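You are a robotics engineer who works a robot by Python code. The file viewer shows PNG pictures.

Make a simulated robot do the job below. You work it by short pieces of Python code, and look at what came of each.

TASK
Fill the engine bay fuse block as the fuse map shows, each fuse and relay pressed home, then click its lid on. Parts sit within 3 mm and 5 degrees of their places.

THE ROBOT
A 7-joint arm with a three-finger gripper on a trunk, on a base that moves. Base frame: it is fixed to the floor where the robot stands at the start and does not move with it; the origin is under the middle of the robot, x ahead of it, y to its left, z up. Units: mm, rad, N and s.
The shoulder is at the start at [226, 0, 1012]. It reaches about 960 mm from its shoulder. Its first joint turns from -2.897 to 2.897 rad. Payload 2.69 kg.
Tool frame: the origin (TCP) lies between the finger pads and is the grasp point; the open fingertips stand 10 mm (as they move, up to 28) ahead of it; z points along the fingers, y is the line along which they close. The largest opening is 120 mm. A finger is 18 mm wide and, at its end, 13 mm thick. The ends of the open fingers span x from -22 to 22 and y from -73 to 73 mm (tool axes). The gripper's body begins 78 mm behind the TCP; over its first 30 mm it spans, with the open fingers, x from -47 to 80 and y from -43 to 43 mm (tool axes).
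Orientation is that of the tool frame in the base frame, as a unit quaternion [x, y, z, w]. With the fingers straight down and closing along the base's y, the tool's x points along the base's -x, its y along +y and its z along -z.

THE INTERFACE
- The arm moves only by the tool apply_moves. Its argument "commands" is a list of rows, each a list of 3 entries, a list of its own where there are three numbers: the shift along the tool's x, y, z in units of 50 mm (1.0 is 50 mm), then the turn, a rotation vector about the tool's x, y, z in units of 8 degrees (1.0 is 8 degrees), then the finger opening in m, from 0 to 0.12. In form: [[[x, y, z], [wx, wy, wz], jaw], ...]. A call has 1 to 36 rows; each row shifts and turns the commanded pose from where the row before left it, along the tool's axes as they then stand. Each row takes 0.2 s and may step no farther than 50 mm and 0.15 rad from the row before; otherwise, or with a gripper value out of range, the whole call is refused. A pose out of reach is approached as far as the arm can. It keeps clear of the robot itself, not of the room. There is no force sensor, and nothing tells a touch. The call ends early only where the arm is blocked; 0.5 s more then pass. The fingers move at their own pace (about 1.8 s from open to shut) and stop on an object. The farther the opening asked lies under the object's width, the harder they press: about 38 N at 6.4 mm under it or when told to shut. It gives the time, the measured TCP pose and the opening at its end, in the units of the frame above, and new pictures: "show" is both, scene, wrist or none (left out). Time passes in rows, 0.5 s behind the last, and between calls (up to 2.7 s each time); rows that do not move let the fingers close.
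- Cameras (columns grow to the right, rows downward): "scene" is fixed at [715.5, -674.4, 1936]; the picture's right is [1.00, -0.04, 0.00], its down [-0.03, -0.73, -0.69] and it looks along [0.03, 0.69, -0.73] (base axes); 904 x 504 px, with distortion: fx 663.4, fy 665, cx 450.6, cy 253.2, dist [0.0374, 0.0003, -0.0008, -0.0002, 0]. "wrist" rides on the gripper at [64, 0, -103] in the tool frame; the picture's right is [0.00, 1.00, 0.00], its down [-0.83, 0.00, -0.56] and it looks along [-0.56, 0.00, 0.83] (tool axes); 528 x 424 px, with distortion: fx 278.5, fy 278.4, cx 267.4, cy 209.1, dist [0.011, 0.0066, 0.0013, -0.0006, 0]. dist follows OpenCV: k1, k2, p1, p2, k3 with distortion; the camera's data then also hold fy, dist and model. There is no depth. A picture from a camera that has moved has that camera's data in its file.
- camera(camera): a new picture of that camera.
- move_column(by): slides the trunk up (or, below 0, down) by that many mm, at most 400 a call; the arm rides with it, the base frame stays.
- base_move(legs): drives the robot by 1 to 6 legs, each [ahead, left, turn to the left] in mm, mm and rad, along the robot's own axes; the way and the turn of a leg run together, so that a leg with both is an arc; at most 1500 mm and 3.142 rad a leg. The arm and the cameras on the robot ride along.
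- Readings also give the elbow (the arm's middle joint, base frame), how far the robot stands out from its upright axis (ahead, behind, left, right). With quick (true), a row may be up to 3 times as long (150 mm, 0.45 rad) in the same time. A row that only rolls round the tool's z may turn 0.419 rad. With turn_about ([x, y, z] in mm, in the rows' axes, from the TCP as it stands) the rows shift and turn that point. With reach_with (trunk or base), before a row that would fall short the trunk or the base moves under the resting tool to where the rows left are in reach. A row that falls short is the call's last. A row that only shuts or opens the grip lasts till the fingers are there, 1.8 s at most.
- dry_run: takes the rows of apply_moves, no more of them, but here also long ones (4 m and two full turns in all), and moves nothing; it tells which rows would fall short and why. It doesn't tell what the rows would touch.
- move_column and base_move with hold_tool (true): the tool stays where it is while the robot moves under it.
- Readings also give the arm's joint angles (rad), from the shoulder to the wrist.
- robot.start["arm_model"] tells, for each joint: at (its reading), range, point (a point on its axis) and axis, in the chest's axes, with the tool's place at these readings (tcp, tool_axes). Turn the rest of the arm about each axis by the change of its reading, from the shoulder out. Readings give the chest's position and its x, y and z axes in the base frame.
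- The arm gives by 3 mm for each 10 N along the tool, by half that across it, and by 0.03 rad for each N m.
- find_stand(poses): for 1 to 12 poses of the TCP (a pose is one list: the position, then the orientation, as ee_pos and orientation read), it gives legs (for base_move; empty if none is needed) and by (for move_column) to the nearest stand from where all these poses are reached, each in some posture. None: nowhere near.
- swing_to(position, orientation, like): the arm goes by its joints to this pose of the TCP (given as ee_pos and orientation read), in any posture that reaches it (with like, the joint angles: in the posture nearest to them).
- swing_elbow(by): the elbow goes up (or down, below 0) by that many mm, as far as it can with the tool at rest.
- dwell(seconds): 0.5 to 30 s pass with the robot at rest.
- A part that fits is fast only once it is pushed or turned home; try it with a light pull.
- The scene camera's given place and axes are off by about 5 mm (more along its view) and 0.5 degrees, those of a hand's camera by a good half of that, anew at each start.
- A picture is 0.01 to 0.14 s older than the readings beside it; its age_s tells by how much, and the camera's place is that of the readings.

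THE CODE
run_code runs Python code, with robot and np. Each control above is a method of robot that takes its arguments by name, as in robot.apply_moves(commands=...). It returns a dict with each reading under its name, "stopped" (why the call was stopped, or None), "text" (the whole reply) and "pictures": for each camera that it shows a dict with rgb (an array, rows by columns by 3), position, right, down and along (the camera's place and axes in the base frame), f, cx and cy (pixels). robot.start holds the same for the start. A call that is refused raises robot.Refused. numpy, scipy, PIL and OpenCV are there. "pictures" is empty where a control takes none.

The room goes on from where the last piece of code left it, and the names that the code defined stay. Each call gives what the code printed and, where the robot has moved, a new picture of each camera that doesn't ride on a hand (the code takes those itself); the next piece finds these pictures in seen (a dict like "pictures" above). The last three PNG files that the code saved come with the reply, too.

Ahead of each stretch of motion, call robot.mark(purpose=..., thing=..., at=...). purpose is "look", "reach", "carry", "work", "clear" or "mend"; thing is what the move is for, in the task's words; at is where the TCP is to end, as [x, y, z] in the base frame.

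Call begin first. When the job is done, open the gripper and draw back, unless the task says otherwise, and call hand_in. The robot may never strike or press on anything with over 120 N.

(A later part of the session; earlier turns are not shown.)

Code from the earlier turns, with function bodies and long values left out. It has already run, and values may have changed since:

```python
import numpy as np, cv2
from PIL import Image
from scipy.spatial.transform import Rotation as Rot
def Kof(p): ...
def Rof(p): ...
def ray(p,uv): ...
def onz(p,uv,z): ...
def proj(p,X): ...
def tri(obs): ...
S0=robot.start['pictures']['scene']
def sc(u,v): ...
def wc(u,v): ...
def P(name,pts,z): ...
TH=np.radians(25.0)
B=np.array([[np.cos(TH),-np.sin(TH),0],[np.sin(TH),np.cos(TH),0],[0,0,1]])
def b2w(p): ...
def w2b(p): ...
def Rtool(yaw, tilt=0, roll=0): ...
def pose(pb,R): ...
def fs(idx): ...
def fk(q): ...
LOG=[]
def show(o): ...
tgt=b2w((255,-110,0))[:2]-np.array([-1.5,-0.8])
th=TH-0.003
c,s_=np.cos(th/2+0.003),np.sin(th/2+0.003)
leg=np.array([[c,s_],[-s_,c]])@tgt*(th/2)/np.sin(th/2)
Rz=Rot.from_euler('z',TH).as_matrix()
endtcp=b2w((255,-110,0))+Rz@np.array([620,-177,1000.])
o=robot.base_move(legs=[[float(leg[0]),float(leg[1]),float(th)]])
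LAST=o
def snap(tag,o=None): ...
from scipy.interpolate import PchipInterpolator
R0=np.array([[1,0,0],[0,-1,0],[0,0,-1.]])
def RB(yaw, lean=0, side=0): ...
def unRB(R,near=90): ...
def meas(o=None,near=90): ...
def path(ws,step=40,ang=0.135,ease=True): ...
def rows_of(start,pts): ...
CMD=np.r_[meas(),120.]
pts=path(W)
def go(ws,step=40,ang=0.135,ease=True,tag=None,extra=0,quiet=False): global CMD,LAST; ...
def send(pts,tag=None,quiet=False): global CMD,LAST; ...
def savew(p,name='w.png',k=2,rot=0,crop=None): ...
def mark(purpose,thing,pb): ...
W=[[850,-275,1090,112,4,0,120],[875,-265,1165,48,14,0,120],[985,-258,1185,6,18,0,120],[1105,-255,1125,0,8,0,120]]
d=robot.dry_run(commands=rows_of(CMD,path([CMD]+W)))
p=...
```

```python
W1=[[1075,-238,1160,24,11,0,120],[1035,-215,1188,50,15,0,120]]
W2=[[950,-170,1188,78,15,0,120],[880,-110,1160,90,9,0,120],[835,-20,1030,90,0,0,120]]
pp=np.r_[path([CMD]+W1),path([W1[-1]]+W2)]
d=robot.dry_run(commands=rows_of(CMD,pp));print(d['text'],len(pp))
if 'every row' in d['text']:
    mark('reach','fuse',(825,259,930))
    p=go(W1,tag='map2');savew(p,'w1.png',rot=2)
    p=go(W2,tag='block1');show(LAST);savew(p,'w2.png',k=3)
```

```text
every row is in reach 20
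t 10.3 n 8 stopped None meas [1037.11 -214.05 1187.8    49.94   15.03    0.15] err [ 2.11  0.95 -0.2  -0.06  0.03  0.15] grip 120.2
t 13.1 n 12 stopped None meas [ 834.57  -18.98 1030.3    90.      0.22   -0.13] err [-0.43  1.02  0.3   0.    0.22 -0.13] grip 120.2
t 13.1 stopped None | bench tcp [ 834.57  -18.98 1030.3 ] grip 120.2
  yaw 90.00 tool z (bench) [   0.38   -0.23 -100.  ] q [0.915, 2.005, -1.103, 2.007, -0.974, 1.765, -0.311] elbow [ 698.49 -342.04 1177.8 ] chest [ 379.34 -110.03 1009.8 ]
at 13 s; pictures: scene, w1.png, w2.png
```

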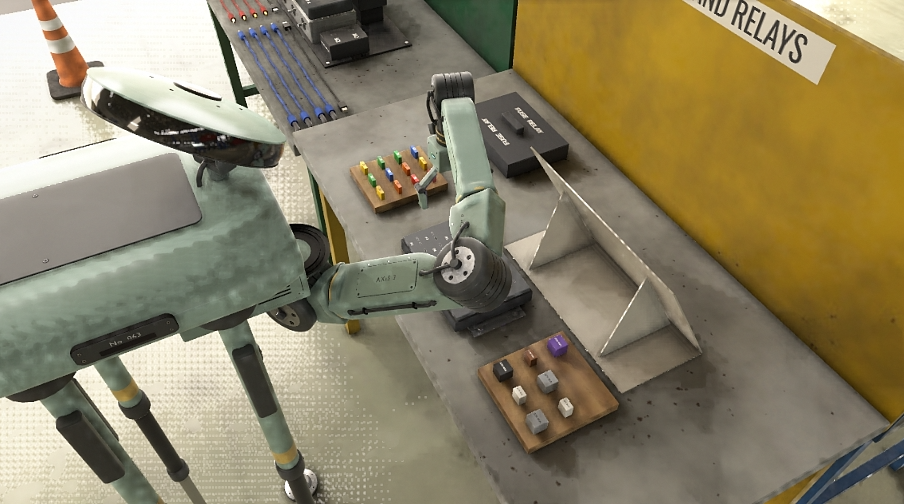

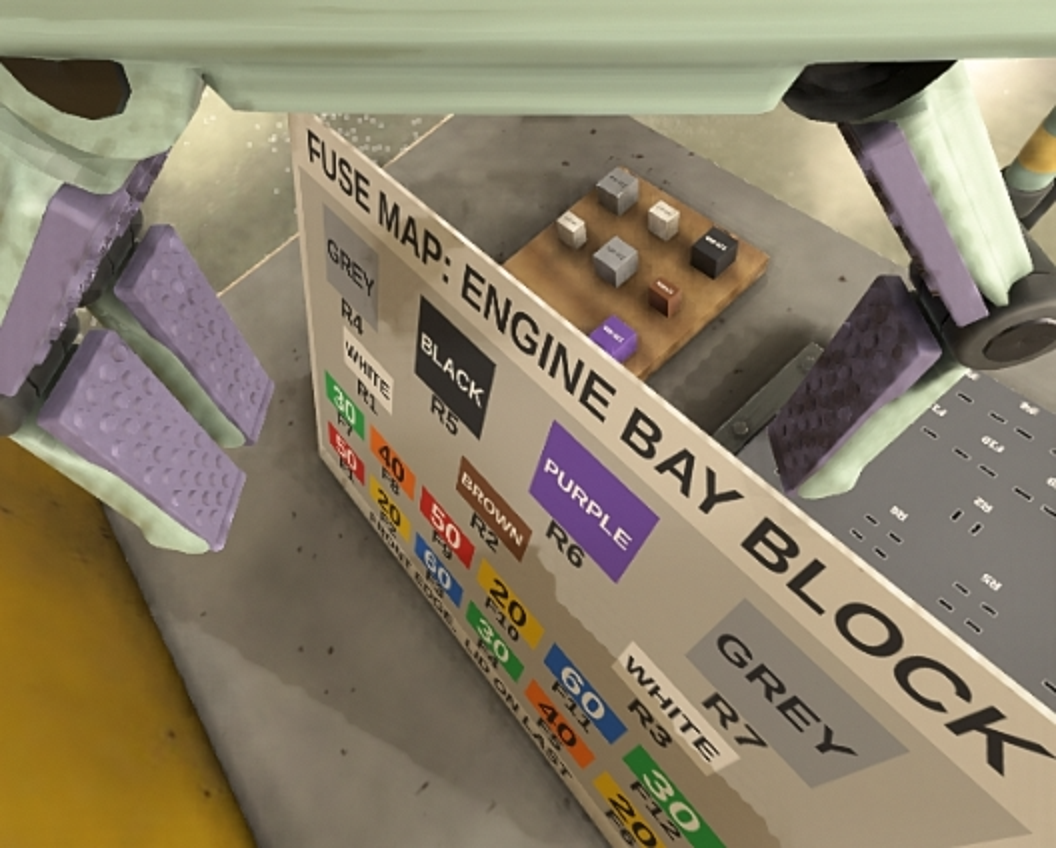

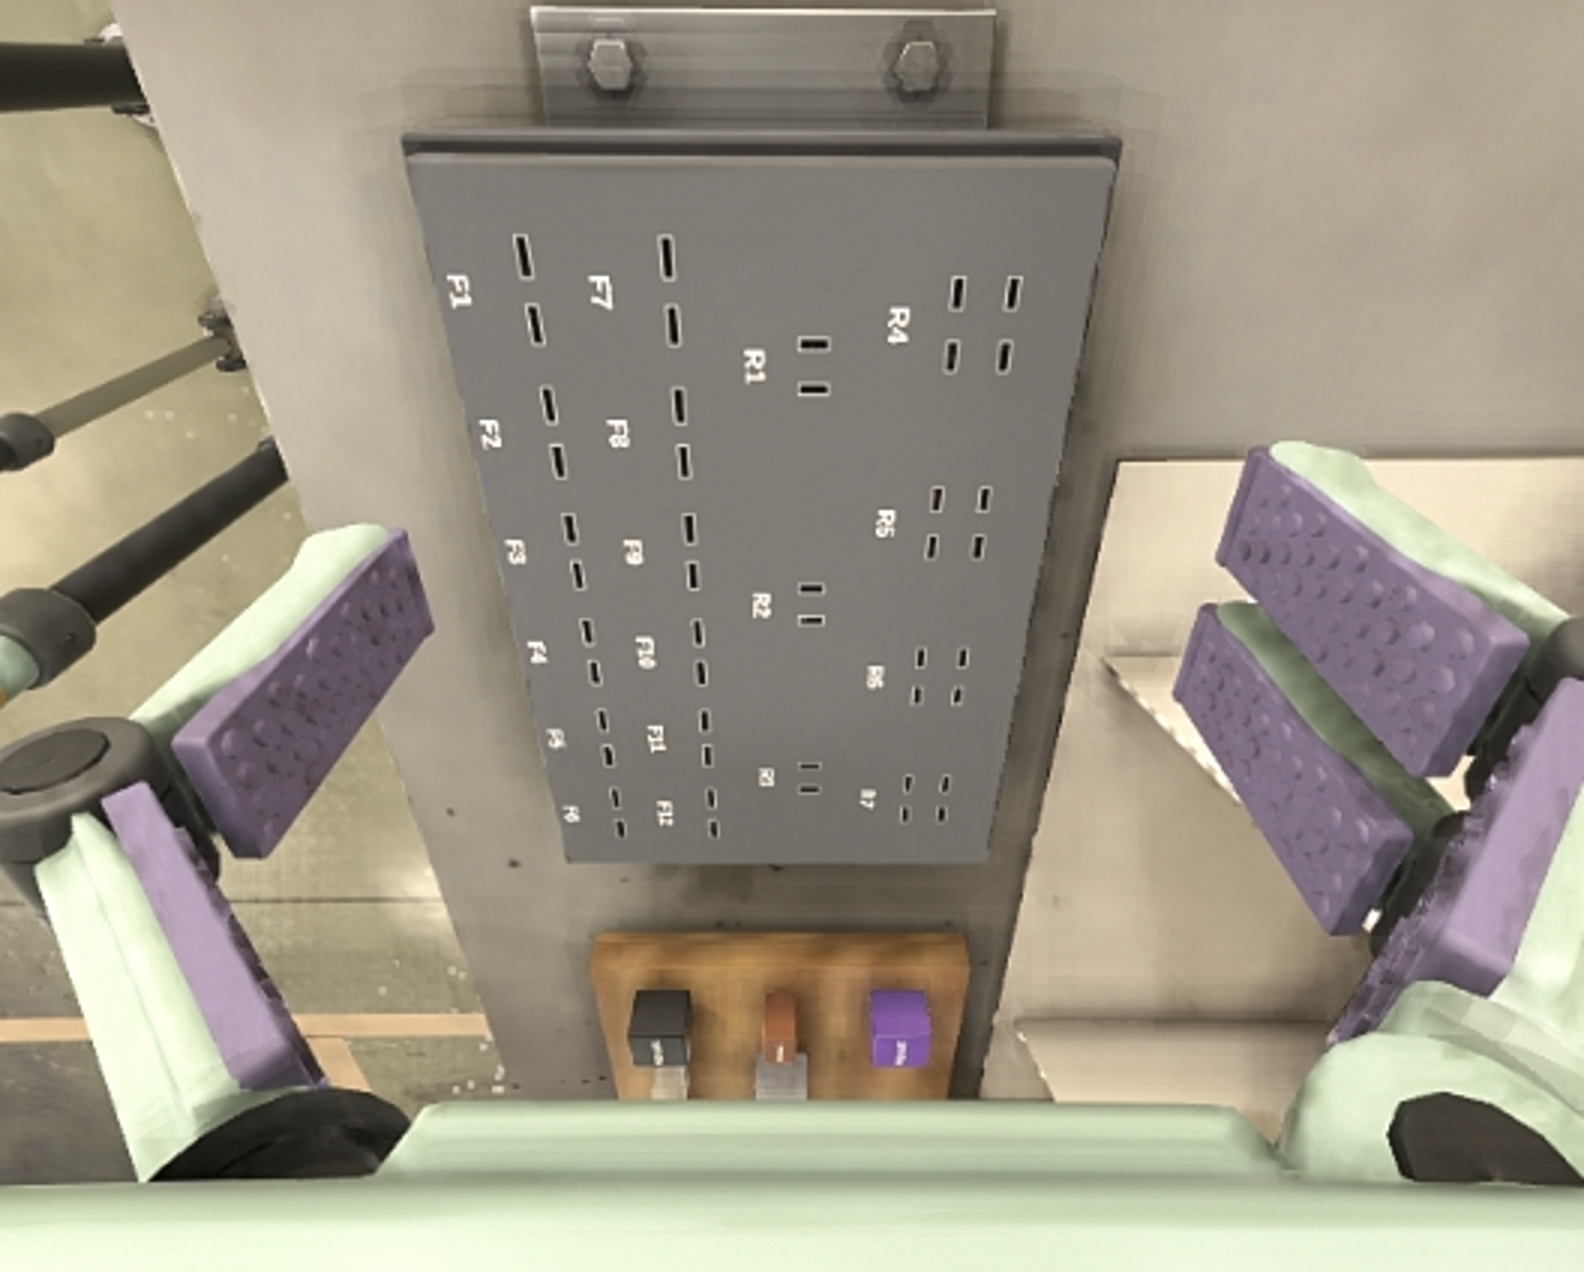

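```python
def byt(t): return [l for l in LOG if l['tag']==t][-1]
def benchcam(p):
    q=dict(p);q['position']=w2b(p['position'])
    for k in('right','down','along'): q[k]=w2b(p[k])
    return q
c3=lambda u,v:((u+.5)/3-.5,(v+.5)/3-.5)
g={'F1':[(523,257),(535,325)],'F2':[(549,406),(559,461)],'F3':[(570,529),(578,575)],'F4':[(587,632),(594,672)],'F5':[(602,721),(608,755)],'F6':[(615,798),(620,828)],
'F7':[(667,258),(673,326)],'F8':[(679,406),(684,462)],'F9':[(689,529),(693,576)],'F10':[(698,633),(701,673)],'F11':[(704,721),(707,755)],'F12':[(711,798),(713,828)],
'R1':[(814,344),(814,389)],'R2':[(811,589),(811,621)],'R3':[(809,766),(809,790)],
'R4':[(958,293),(952,356),(1013,293),(1004,357)],'R5':[(937,499),(932,546),(984,499),(978,546)],'R6':[(921,657),(917,695),(963,658),(957,695)],'R7':[(908,783),(905,814),(945,783),(941,814)]}
pb=benchcam(byt('block1')['p'])
for k,v in g.items():
    X=onz(pb,[c3(*a) for a in v],900);print(k,X[:,:2].mean(0),(X[:,:2]-X[:,:2].mean(0)).ravel())
pa=benchcam(byt('afterdrive')['p'])
r2=lambda u,v:(527-((u+.5)/2-.5),423-((v+.5)/2-.5))
for a,b in [((147,689),g['R3'][0]),((185,689),g['R3'][1]),((212,577),g['R7'][0]),((257,577),g['R7'][1]),((267,540),g['R7'][3]),((47,577),g['R6'][0]),((65,539),g['R6'][2]),((154,834),g['F12'][0]),((214,833),g['F12'][1])]:
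    print(tri([(pa,r2(*a)),(pb,c3(*b))]))
for l in LOG:
    Rt=Rot.from_quat(l['quat']).as_matrix();p=l['p']
    print(l['tag'],Rt.T@(p['position']-l['pos']),np.round(Rot.from_matrix(Rt.T@Rof(p).T).as_euler('xyz',degrees=True),2))
```

```text
F1 [762.49  -2.27] [-0.06  8.47  0.06 -8.47]
F2 [762.75 -41.33] [-0.11  8.31  0.11 -8.31]
F3 [762.81 -80.34] [-0.06  8.26  0.06 -8.26]
F4 [ 762.78 -119.18] [-0.07  8.41  0.07 -8.41]
F5 [ 762.9  -158.03] [-0.08  8.26  0.08 -8.26]
F6 [ 762.98 -197.01] [-0.02  8.34  0.02 -8.34]
F7 [799.54  -2.2 ] [-0.08  8.5   0.08 -8.5 ]
F8 [799.62 -41.24] [-0.09  8.48  0.09 -8.48]
F9 [799.71 -80.34] [-0.06  8.46  0.06 -8.46]
F10 [ 799.97 -119.47] [ 0.01  8.43 -0.01 -8.43]
F11 [ 799.8  -157.95] [-0.08  8.27  0.08 -8.27]
F12 [ 800.11 -196.98] [ 0.05  8.35 -0.05 -8.35]
R1 [837.82 -21.41] [-0.09  6.21  0.09 -6.21]
R2 [837.93 -99.77] [-0.08  6.25  0.08 -6.25]
R3 [ 838.13 -177.95] [-0.07  6.27  0.07 -6.27]
R4 [882.97 -10.02] [-7.32  8.26 -7.14 -8.2   7.23  8.33  7.23 -8.39]
R5 [883.06 -69.33] [-7.2   8.06 -7.22 -8.14  7.12  8.14  7.3  -8.06]
R6 [ 883.25 -129.09] [-7.18  8.4  -7.18 -8.26  7.33  8.05  7.04 -8.19]
R7 [ 883.32 -188.74] [-7.16  8.38 -7.06 -8.45  7.05  8.45  7.17 -8.38]
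(array([ 837.21, -165.15,  906.79]), [array([-0.5,  1.2]), array([-0.6, -0.1])])
(array([ 837.27, -177.23,  906.87]), [array([-0.5,  1.4]), array([-0.7, -0.1])])
(array([ 874.09, -173.79,  906.38]), [array([-0.3,  1.3]), array([-0.8, -0.2])])
(array([ 874.14, -189.93,  906.57]), [array([-0.3,  1.3]), array([-0.8, -0.2])])
(array([ 888.07, -189.83,  906.61]), [array([-0.2,  1.1]), array([-0.7, -0.2])])
(array([ 873.92, -115.74,  906.48]), [array([-0.5,  1.4]), array([-0.9, -0.2])])
(array([ 887.99, -115.73,  906.95]), [array([-0.4,  1.2]), array([-0.9, -0.2])])
(array([ 800.29, -181.75,  906.78]), [array([-0.8,  1.9]), array([-0.7,  0. ])])
(array([ 800.28, -198.28,  906.49]), [array([-0.5,  1.6]), array([-0.6,  0. ])])
afterdrive [  64.33    0.19 -103.  ] [-33.77  -0.05  89.72]
map [  63.57   -0.81 -103.03] [-33.66   0.03  89.67]
map2 [  63.75   -1.11 -104.94] [-33.71   0.16  89.73]
block1 [  66.57   -0.66 -102.86] [-33.81  -0.02  89.61]
at 13 s; pictures: none, as the robot has not moved
```

```python
def rect(p,u0,u1,v0,v1,z,res=0.2):
    # top view as seen from the robot: rows: u falling, cols: v falling
    us=np.arange(u1,u0,-res);vs=np.arange(v1,v0,-res)
    V,U=np.meshgrid(vs,us)
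    X=np.c_[U.ravel(),V.ravel(),np.full(U.size,z)]
    uv=fproj(p,X).astype(np.float32)
    return cv2.remap(p['rgb'],uv[:,0].reshape(U.shape),uv[:,1].reshape(U.shape),cv2.INTER_CUBIC)
def fproj(p,X):
    Xc=(np.asarray(X,float).reshape(-1,3)-p['position'])@Rof(p).T
    z=np.maximum(Xc[:,2],1e-3);x=Xc[:,0]/z;y=Xc[:,1]/z
    k1,k2,p1,p2,k3=p['dist'];r2_=x*x+y*y;f=1+k1*r2_+k2*r2_**2+k3*r2_**3
    xd=x*f+2*p1*x*y+p2*(r2_+2*x*x);yd=y*f+p1*(r2_+2*y*y)+2*p2*x*y
    return np.c_[p['f']*xd+p['cx'],p['fy']*yd+p['cy']]
Image.fromarray(rect(pb,725,925,-240,45,906.5,0.2)).save('r1.png')
Image.fromarray(rect(pa,725,925,-240,45,906.5,0.2)).save('r2.png')
```

```text
at 13 s; pictures: r1.png, r2.png
```

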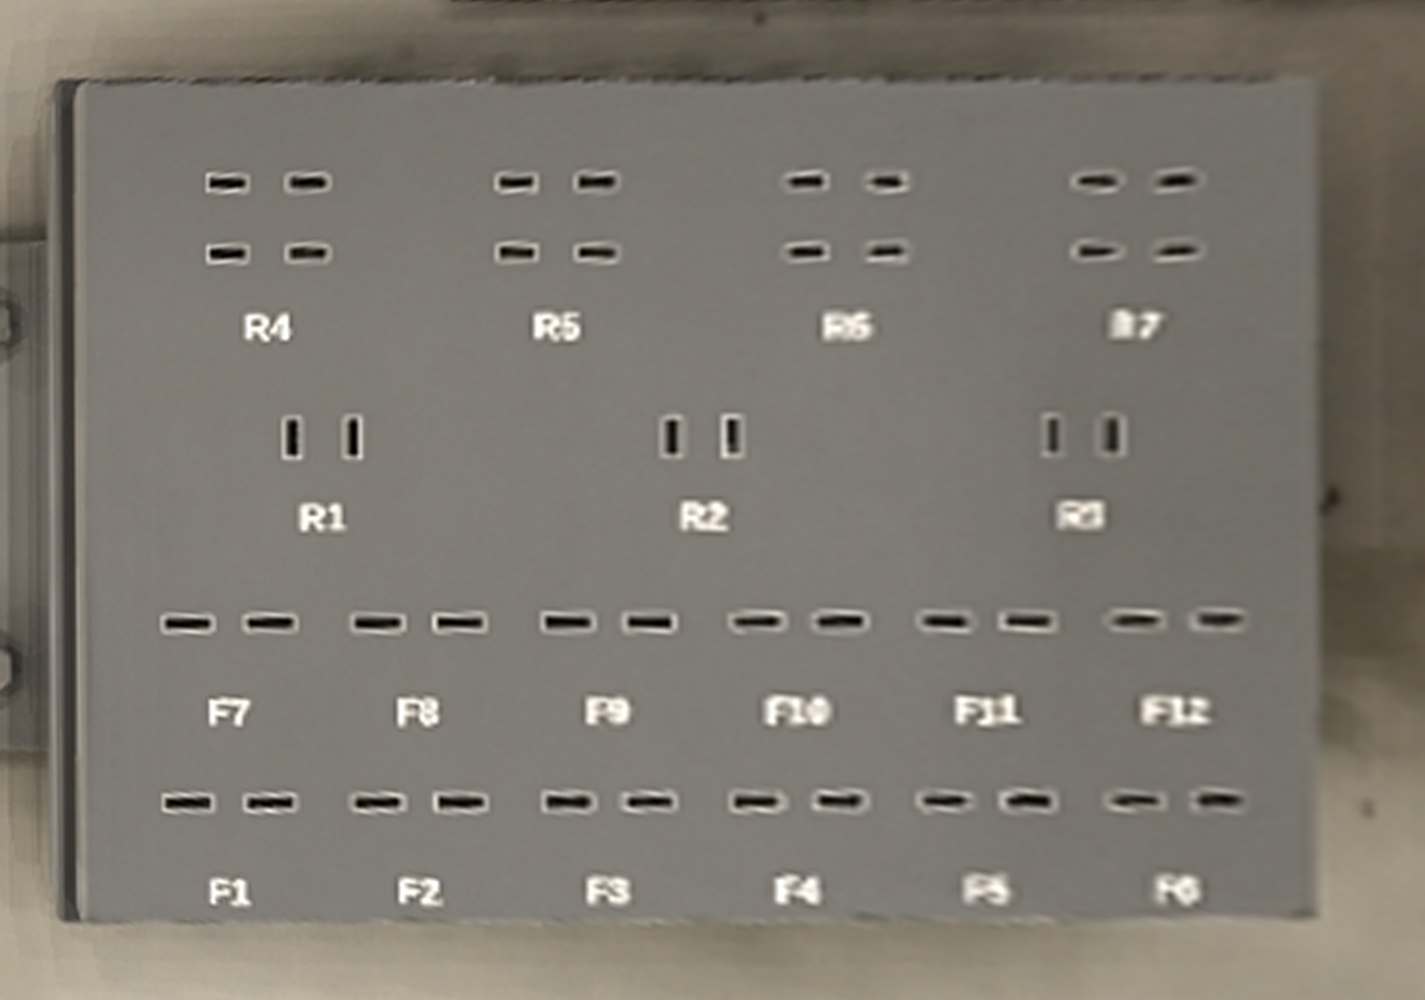

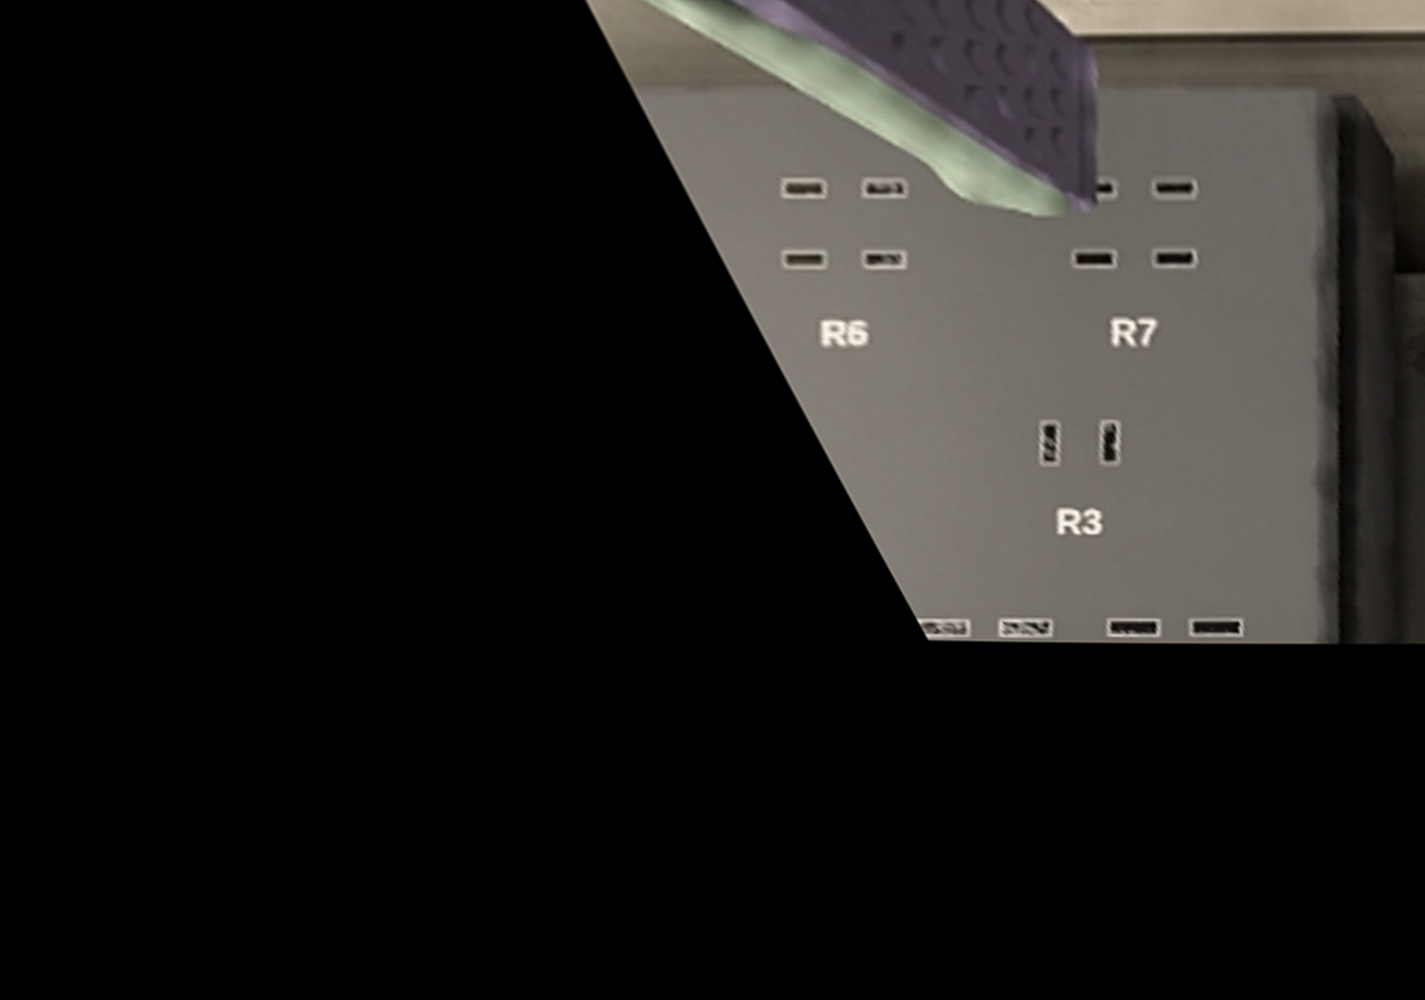

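```python
from scipy.optimize import least_squares
from scipy import ndimage as ndi
SL={}
for i in range(6):
    SL['F%d'%(i+1)]=(-61,95-38*i);SL['F%d'%(i+7)]=(-25,95-38*i)
for i in range(3): SL['R%d'%(i+1)]=(12,76-76*i)
for i in range(4): SL['R%d'%(i+4)]=(56,87-58*i)
def holes():
    H=[]
    for k,(a,b) in SL.items():
        if k[0]=='F':
            for s in(1,-1): H.append((k,a,b+s*8.2,3.6,10.6))
        elif int(k[1])<=3:
            for s in(1,-1): H.append((k,a,b+s*6,8.8,3.6))
        else:
            for t in(-1,1):
                for s in(1,-1): H.append((k,a+7*t,b+s*8,3.6,8.8))
    return H
HOL=holes()
BLK=np.array([825.6,-95.6,906.5])
def setcam(p,pos,R):
    q=dict(p);q['position']=np.array(pos);q['right'],q['down'],q['along']=R;return q
def find_holes(p,skip=(),srch=2.5,thr=0.6,res=0.2):
    gray=cv2.cvtColor(p['rgb'],cv2.COLOR_RGB2GRAY).astype(np.float32);out=[]
    for j,(k,a,b,ha,hb) in enumerate(HOL):
        if k in skip: continue
        c=BLK+(a,b,0);uv=fproj(p,c)[0]
        if not(8<uv[0]<520 and 8<uv[1]<360) or (c-p['position'])@p['along']<30: continue
        J=(fproj(p,[c+(1,0,0),c+(0,1,0)])-uv);sa,sb=np.linalg.norm(J,axis=1)
        na=int((ha/2+1.2)/res);nb=int((hb/2+1.2)/res);ns=int(srch/res)
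        A,Bb=np.meshgrid(np.arange(-na,na+1)*res,np.arange(-nb,nb+1)*res,indexing='ij')
        box=lambda x,y:np.clip((x/2-abs(A))/res+.5,0,1)*np.clip((y/2-abs(Bb))/res+.5,0,1)
        T=1.0*box(ha,hb)-2.0*box(ha-1.4,hb-1.4)
        T=ndi.gaussian_filter(T,(0.5/sa/res,0.5/sb/res)).astype(np.float32)
        A,Bb=np.meshgrid(np.arange(-na-ns,na+ns+1)*res,np.arange(-nb-ns,nb+ns+1)*res,indexing='ij')
        w=fproj(p,c+np.c_[A.ravel(),Bb.ravel(),0*A.ravel()]).astype(np.float32)
        I=cv2.remap(gray,w[:,0].reshape(A.shape),w[:,1].reshape(A.shape),cv2.INTER_CUBIC)
        M=cv2.matchTemplate(I,T,cv2.TM_CCOEFF_NORMED);i,l=np.unravel_index(M.argmax(),M.shape)
        if M[i,l]<thr or i in(0,2*ns) or l in(0,2*ns): continue
        sub=lambda m,z,n:0.5*(m-n)/(m-2*z+n)
        da=(i-ns+sub(M[i-1,l],M[i,l],M[i+1,l]))*res;db=(l-ns+sub(M[i,l-1],M[i,l],M[i,l+1]))*res
        out.append((j,c,fproj(p,c+(da,db,0))[0],M[i,l],da,db))
    return out
def pnp(p,X,UV,prior=(5,0.02),sig=0.2):
    R=Rof(p);t=np.array(p['position'])
    def mk(x): return setcam(p,t+x[:3],R@Rot.from_rotvec(x[3:]).as_matrix().T)
    def f(x): return np.r_[((fproj(mk(x),X)-UV)/sig).ravel(),x[:3]/prior[0],x[3:]/prior[1]]
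    s=least_squares(f,np.zeros(6),loss='soft_l1',x_scale=[1,1,1,.01,.01,.01])
    q=mk(s.x);cov=np.linalg.inv(s.jac.T@s.jac)
    return q,s.x,fproj(q,X)-UV,np.sqrt(np.diag(cov))
def blockpose(p,skip=(),verbose=True,srch=3.0,prior=(5,0.02)):
    q=p
    for it,sr in enumerate((srch,1.2)):
        h=find_holes(q,skip,sr)
        X=np.array([a[1] for a in h]);UV=np.array([a[2] for a in h])
        q,x,e,sd=pnp(p,X,UV,prior)
    if verbose: print(' block fit n',len(h),'rms %.2f'%np.sqrt((e**2).mean()),'dpos',x[:3],'drot deg',np.degrees(x[3:]),'sd',sd[:3],np.degrees(sd[3:]))
    return q,h
for t in('block1','afterdrive','map2'):
    p=benchcam(byt(t)['p']);q,h=blockpose(p,srch=3.5)
    h=find_holes(q,(),1.2)
    if t!='map2':
        for a in h: print(HOL[a[0]][:3],'%.2f %.2f %.2f'%a[3:])
```

```text
block fit n 46 rms 0.10 dpos [0.3  0.1  0.08] drot deg [-0.04  0.   -0.17] sd [0.4  0.24 0.23] [0.06 0.09 0.03]
('F1', -61, 103.2) 0.98 0.03 0.00
('F1', -61, 86.8) 0.97 0.01 -0.04
('F7', -25, 103.2) 0.97 -0.07 -0.01
('F7', -25, 86.8) 0.98 0.02 -0.17
('F2', -61, 65.2) 0.96 -0.01 0.08
('F2', -61, 48.8) 0.97 -0.01 -0.13
('F8', -25, 65.2) 0.97 -0.08 -0.02
('F8', -25, 48.8) 0.96 -0.05 -0.08
('F3', -61, 27.2) 0.97 -0.00 -0.12
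('F3', -61, 10.8) 0.96 -0.02 0.03
('F9', -25, 27.2) 0.97 -0.03 -0.08
('F9', -25, 10.8) 0.96 -0.08 -0.04
('F4', -61, -10.8) 0.96 -0.01 0.37
('F4', -61, -27.2) 0.95 0.02 -0.11
('F10', -25, -10.8) 0.95 -0.03 -0.03
('F10', -25, -27.2) 0.96 -0.00 -0.27
('F5', -61, -48.8) 0.95 0.00 0.50
('F5', -61, -65.2) 0.95 -0.05 0.01
('F11', -25, -48.8) 0.96 -0.08 0.25
('F11', -25, -65.2) 0.94 -0.01 0.08
('F6', -61, -86.8) 0.95 -0.03 0.29
('F6', -61, -103.2) 0.96 -0.02 -0.06
('F12', -25, -86.8) 0.93 -0.08 0.16
('F12', -25, -103.2) 0.94 0.10 -0.32
('R1', 12, 82) 0.97 0.09 0.13
('R1', 12, 70) 0.96 0.09 0.03
('R2', 12, 6) 0.97 -0.01 0.14
('R2', 12, -6) 0.91 0.13 -0.03
('R3', 12, -70) 0.96 0.07 -0.25
('R3', 12, -82) 0.93 0.10 0.00
('R4', 49, 95) 0.96 -0.07 -0.05
('R4', 49, 79) 0.97 -0.01 -0.04
('R4', 63, 95) 0.96 0.04 -0.02
('R4', 63, 79) 0.97 0.08 -0.10
('R5', 49, 37) 0.95 -0.03 0.11
('R5', 49, 21) 0.95 -0.05 0.06
('R5', 63, 37) 0.93 0.05 0.15
('R5', 63, 21) 0.96 0.05 0.09
('R6', 49, -21) 0.95 -0.07 0.13
('R6', 49, -37) 0.91 0.10 0.02
('R6', 63, -21) 0.95 -0.01 0.15
('R6', 63, -37) 0.88 -0.04 0.11
('R7', 49, -79) 0.93 -0.05 0.12
('R7', 49, -95) 0.91 0.08 -0.24
('R7', 63, -79) 0.95 -0.01 -0.25
('R7', 63, -95) 0.95 0.01 -0.21
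 block fit n 9 rms 0.11 dpos [ 0.52 -0.37  0.34] drot deg [-0.11 -0.08 -0.16] sd [1.17 0.65 0.84] [0.22 0.31 0.09]
('R3', 12, -70) 0.88 0.02 -0.04
('R3', 12, -82) 0.92 0.02 0.02
('R6', 49, -21) 0.97 -0.07 -0.02
('R6', 49, -37) 0.89 -0.06 0.20
('R6', 63, -21) 0.95 0.11 0.02
('R6', 63, -37) 0.85 0.03 -0.13
('R7', 49, -79) 0.97 -0.07 0.07
('R7', 49, -95) 0.98 -0.02 -0.01
('R7', 63, -95) 0.96 0.05 -0.03
 block fit n 17 rms 0.10 dpos [2.07 3.2  0.41] drot deg [-0.03  0.15 -0.02] sd [1.45 2.17 1.6 ] [0.3  0.24 0.09]
at 13 s; pictures: none, as the robot has not moved
```

```python
mark('reach','fuse',(825,290,1005))
p=go([[830,130,1020,90,0,0,120],[825,285,1005,90,0,0,120]],tag='tray1');show(LAST);savew(p,'w2.png',k=3)
```

```text
t 15.3 n 9 stopped None meas [ 827.07  284.85 1005.7    90.      0.18   -0.29] err [ 2.07 -0.15  0.7   0.    0.18 -0.29] grip 120.2
t 15.3 stopped None | bench tcp [ 827.07  284.85 1005.7 ] grip 120.2
  yaw 90.00 tool z (bench) [   0.32   -0.51 -100.  ] q [-0.019, 1.984, -1.396, 1.506, -1.164, 1.759, 0.031] elbow [ 802.75  -67.81 1162.7 ] chest [ 379.29 -109.89 1010.2 ]
at 15 s; pictures: scene, w2.png
```

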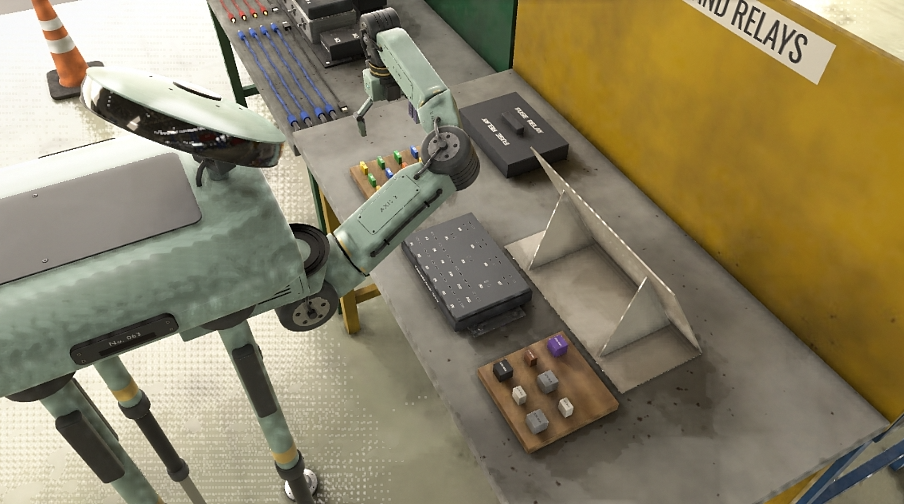

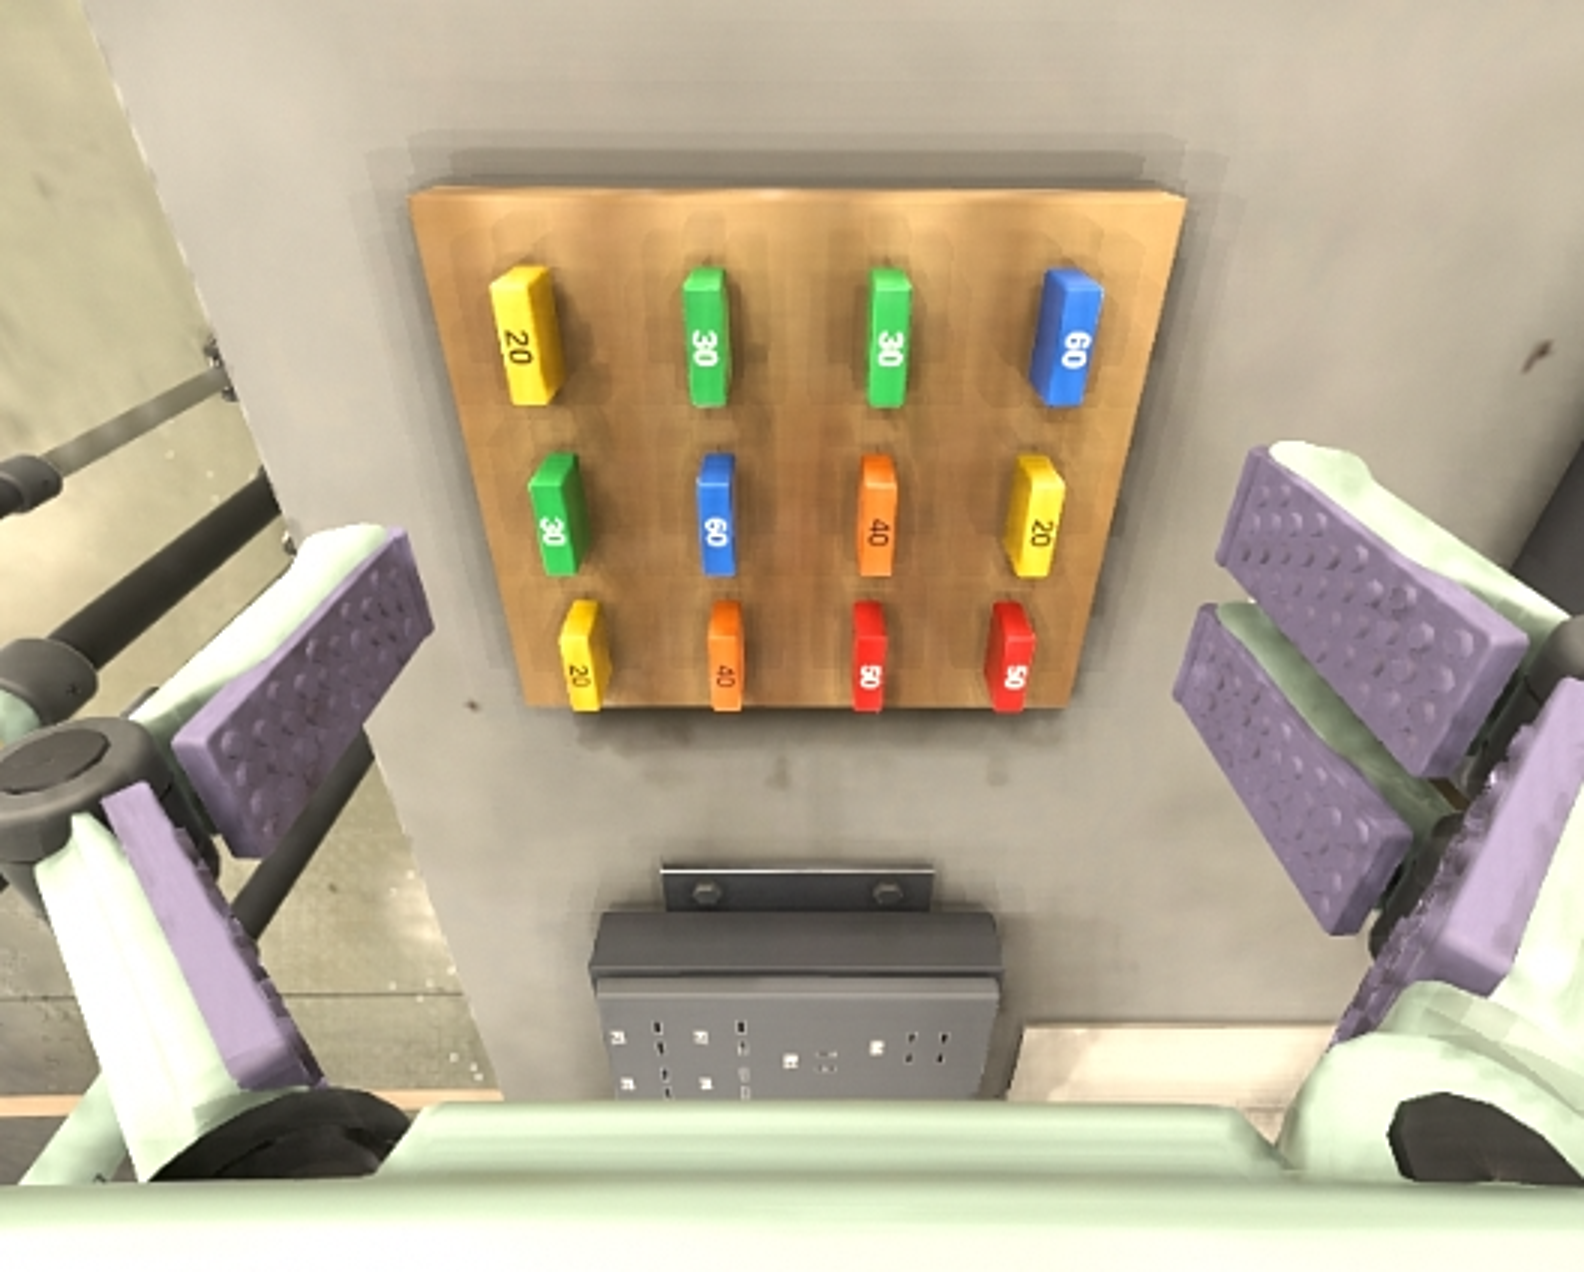

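```python
pt=benchcam(byt('tray1')['p'])
Sb=benchcam(S0)
# refine the scene camera on the block's labels
lab={'F1':(320,608),'F2':(347,650),'F3':(375,691),'F4':(403,735),'F5':(434,780),'F6':(463,826),'F7':(375,589),'F8':(401,629),'F9':(429,670),'F10':(458,713),'F11':(488,757),'F12':(519,802),'R1':(443,588),'R2':(501,669),'R3':(563,756),'R4':(489,557),'R5':(534,617),'R6':(581,680),'R7':(629,745)}
off={k:(-17.8 if k[0]=='F' else (-16 if int(k[1])<4 else -22)) for k in lab}
X=np.array([BLK+(SL[k][0]+off[k],SL[k][1],0) for k in lab]);UV=np.array([sc(*v) for v in lab.values()])
Sc,x,e,sd=pnp(Sb,X,UV,prior=(5,0.009),sig=0.4);print(x,np.abs(e).max())
tops={(0,0):((517,346),(152,329)),(1,0):((705,347),(212,311)),(2,0):((890,348),(270,293)),(3,0):((1076,349),(329,275)),
(0,1):((552,531),(180,372)),(1,1):((716,531),(241,353)),(2,1):((879,532),(300,334)),(3,1):((1042,533),(360,316)),
(0,2):((579,675),(209,416)),(1,2):((725,676),(270,396)),(2,2):((870,677),(331,377)),(3,2):((1016,677),(391,358))}
for k,(a,b) in tops.items(): print(k,tri([(pt,c3(*a)),(Sc,sc(*b))]))
for a,b in [((410,197),(105,343)),((1186,198),(348,266)),((1069,707),(448,396)),((526,705),(196,484))]: print(tri([(pt,c3(*a)),(Sc,sc(*b))]))
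savew(pt,'w1.png',k=6,crop=(150,70,390,250))
# pads against nominal mount
CAMT=np.array([64,0,-103.]);a_=np.radians(33.75)
RCT=np.array([[0,1,0],[-np.cos(a_),0,-np.sin(a_)],[-np.sin(a_),0,np.cos(a_)]])
ptool=setcam(pt,CAMT,RCT)
print((fproj(ptool,[(9,-60,10),(-9,-60,10),(22,60,10),(4,60,10),(-4,60,10),(-22,60,10)])+.5)*3-.5)
```

```text
[ 2.45  0.39 -0.97 -0.01  0.   -0.  ] 0.4694805288770567
(0, 0) (array([757.31, 294.16, 906.03]), [array([-1.1, -0.4]), array([0.3, 0. ])])
(1, 0) (array([802.13, 294.06, 905.58]), [array([-1. , -0.4]), array([ 0.3, -0. ])])
(2, 0) (array([846.45, 294.04, 905.56]), [array([-1.2, -0.4]), array([ 0.3, -0.1])])
(3, 0) (array([891.66, 293.78, 905.39]), [array([-0.7, -0.1]), array([ 0.2, -0.1])])
(0, 1) (array([757.29, 244.38, 905.3 ]), [array([-1. , -0.3]), array([0.4, 0. ])])
(1, 1) (array([802.14, 244.35, 904.99]), [array([-0.8, -0.3]), array([ 0.3, -0. ])])
(2, 1) (array([846.65, 244.34, 905.14]), [array([-1. , -0.3]), array([ 0.3, -0.1])])
(3, 1) (array([891.93, 243.79, 904.54]), [array([-0.6, -0.2]), array([ 0.2, -0.1])])
(0, 2) (array([757.38, 194.84, 904.85]), [array([-1. , -0.3]), array([ 0.4, -0. ])])
(1, 2) (array([801.93, 194.74, 905.  ]), [array([-1.1, -0.3]), array([ 0.5, -0.1])])
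(2, 2) (array([846.67, 194.22, 904.7 ]), [array([-0.9, -0.3]), array([ 0.4, -0.1])])
(3, 2) (array([891.79, 194.06, 904.28]), [array([-0.9, -0.3]), array([ 0.3, -0.2])])
(array([730.78, 322.77, 882.46]), [array([-0.6, -0.3]), array([0.2, 0. ])])
(array([919.46, 323.5 , 882.6 ]), [array([0.1, 0. ]), array([-0.,  0.])])
(array([919.87, 164.05, 882.07]), [array([-0.6, -0.2]), array([ 0.2, -0.1])])
(array([730.71, 163.09, 880.99]), [array([0.6, 0.2]), array([-0.3,  0. ])])
[[ 399.1   513.83]
 [ 429.32  615.55]
 [1231.7   429.69]
 [1197.73  543.79]
 [1184.37  588.89]
 [1157.46  680.02]]
at 15 s; pictures: w1.png
```

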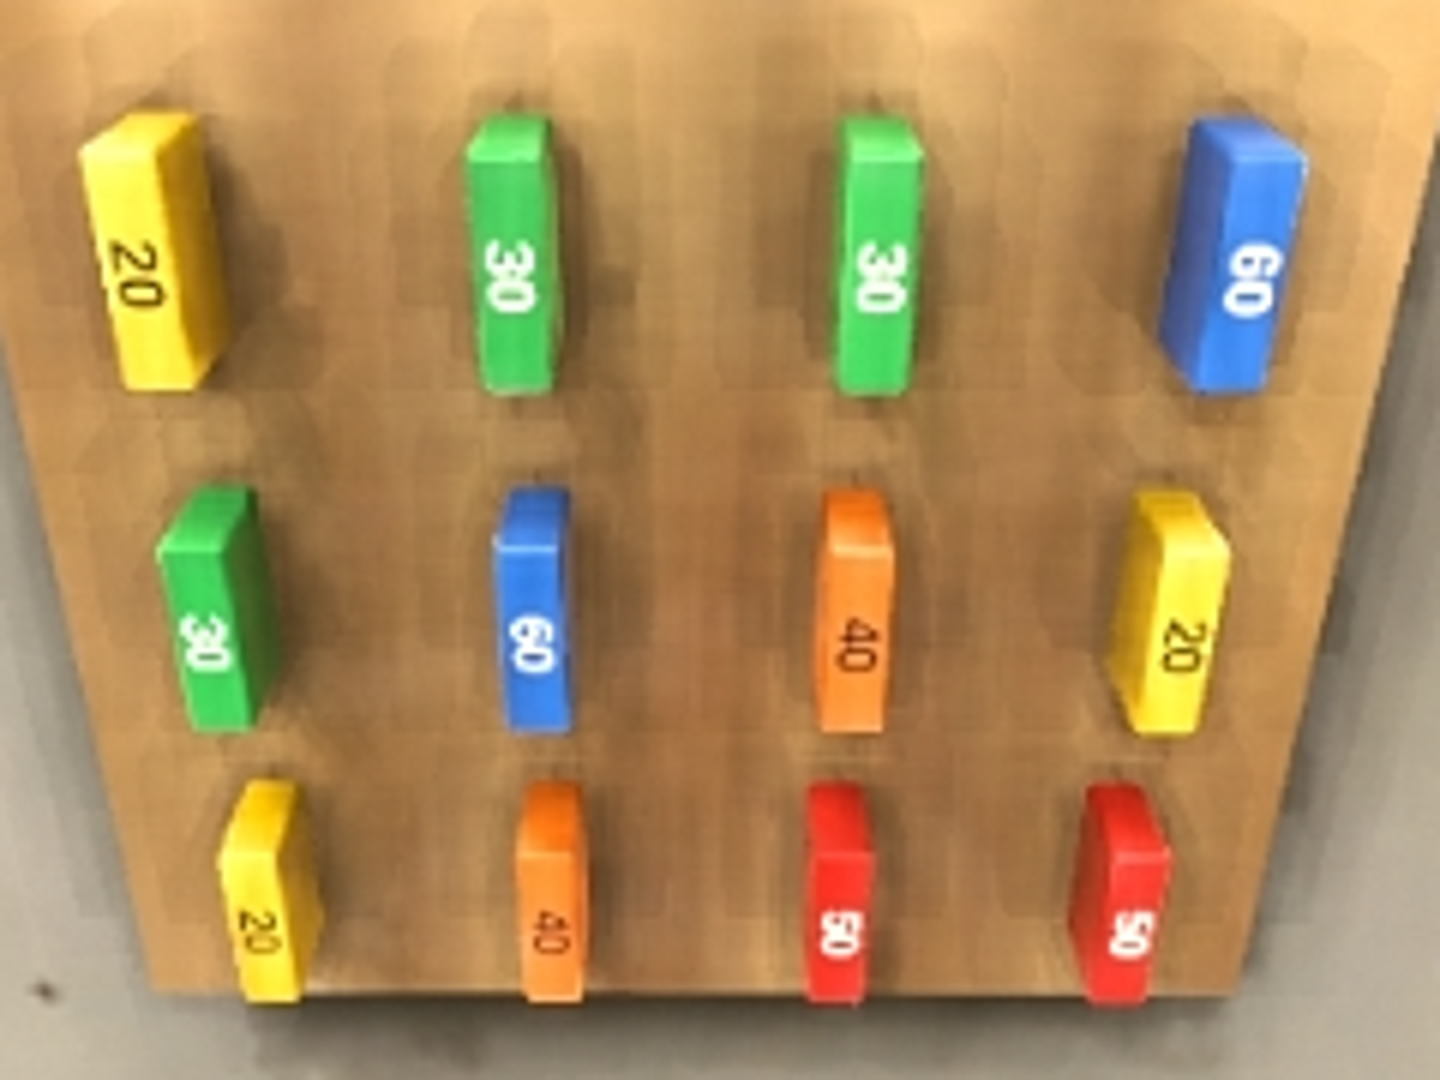

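```python
MOUNT=np.array([64.7,-1.6,-102.])
def cmdcam(l,cmd=None):
    # camera in the space of my commanded poses: measured attitude, commanded position
    p=benchcam(l['p']);Rc=Rof(p);Rt=Rc.T@RCT   # tool axes in bench
    c=l['cmd'] if cmd is None else cmd
    return setcam(p,c[:3]+Rt@MOUNT,Rc)
_snap=snap
def snap(tag,o=None):
    p=_snap(tag);LOG[-1]['cmd']=CMD.copy();return p
byt('tray1')['cmd']=CMD.copy();byt('block1')['cmd']=np.array([835,-20,1030,90,0,0,120.])
pc=cmdcam(byt('tray1'))
G=np.array([(45*(i-1.5),50*(1-j)) for (i,j) in tops]);UV=np.array([c3(*v[0]) for v in tops.values()])
def f(x):
    c,s=np.cos(x[3]),np.sin(x[3])
    X=np.c_[x[0]+c*G[:,0]-s*G[:,1],x[1]+s*G[:,0]+c*G[:,1],np.full(12,x[2])]
    return (fproj(pc,X)-UV).ravel()
sol=least_squares(f,[824,244,904,0]);print(sol.x,np.degrees(sol.x[3]),np.abs(sol.fun).max())
FT=sol.x.copy()
def trayxy(i,j):
    c,s=np.cos(FT[3]),np.sin(FT[3]);a,b=45*(i-1.5),50*(1-j)
    return np.array([FT[0]+c*a-s*b,FT[1]+s*a+c*b])
q,h=blockpose(cmdcam(byt('block1')),srch=4)
x,y=trayxy(0,0);print(x,y)
mark('reach','yellow 20 A fuse',(x,y,916))
pts=path([CMD,[x+15,y-2,975,90,0,0,24],[x,y,944,90,0,0,24]],step=16);pts[:,6]=24;print(len(pts))
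p=send(pts,tag='hov_f1');savew(p,'w2.png',k=3)
```

```text
[822.43 243.59 900.6    0.  ] 0.04112999509930923 0.39547823898300294
 block fit n 46 rms 0.10 dpos [1.22 2.91 1.3 ] drot deg [-0.04  0.   -0.17] sd [0.4  0.24 0.23] [0.06 0.09 0.03]
754.8916223297866 293.5381001640009
8
t 17.2 n 8 stopped None meas [754.52 294.41 943.7   90.07   0.1    0.06] err [-0.38  0.87 -0.3   0.07  0.1   0.06] grip 24.4
at 17 s; pictures: scene, w2.png
```

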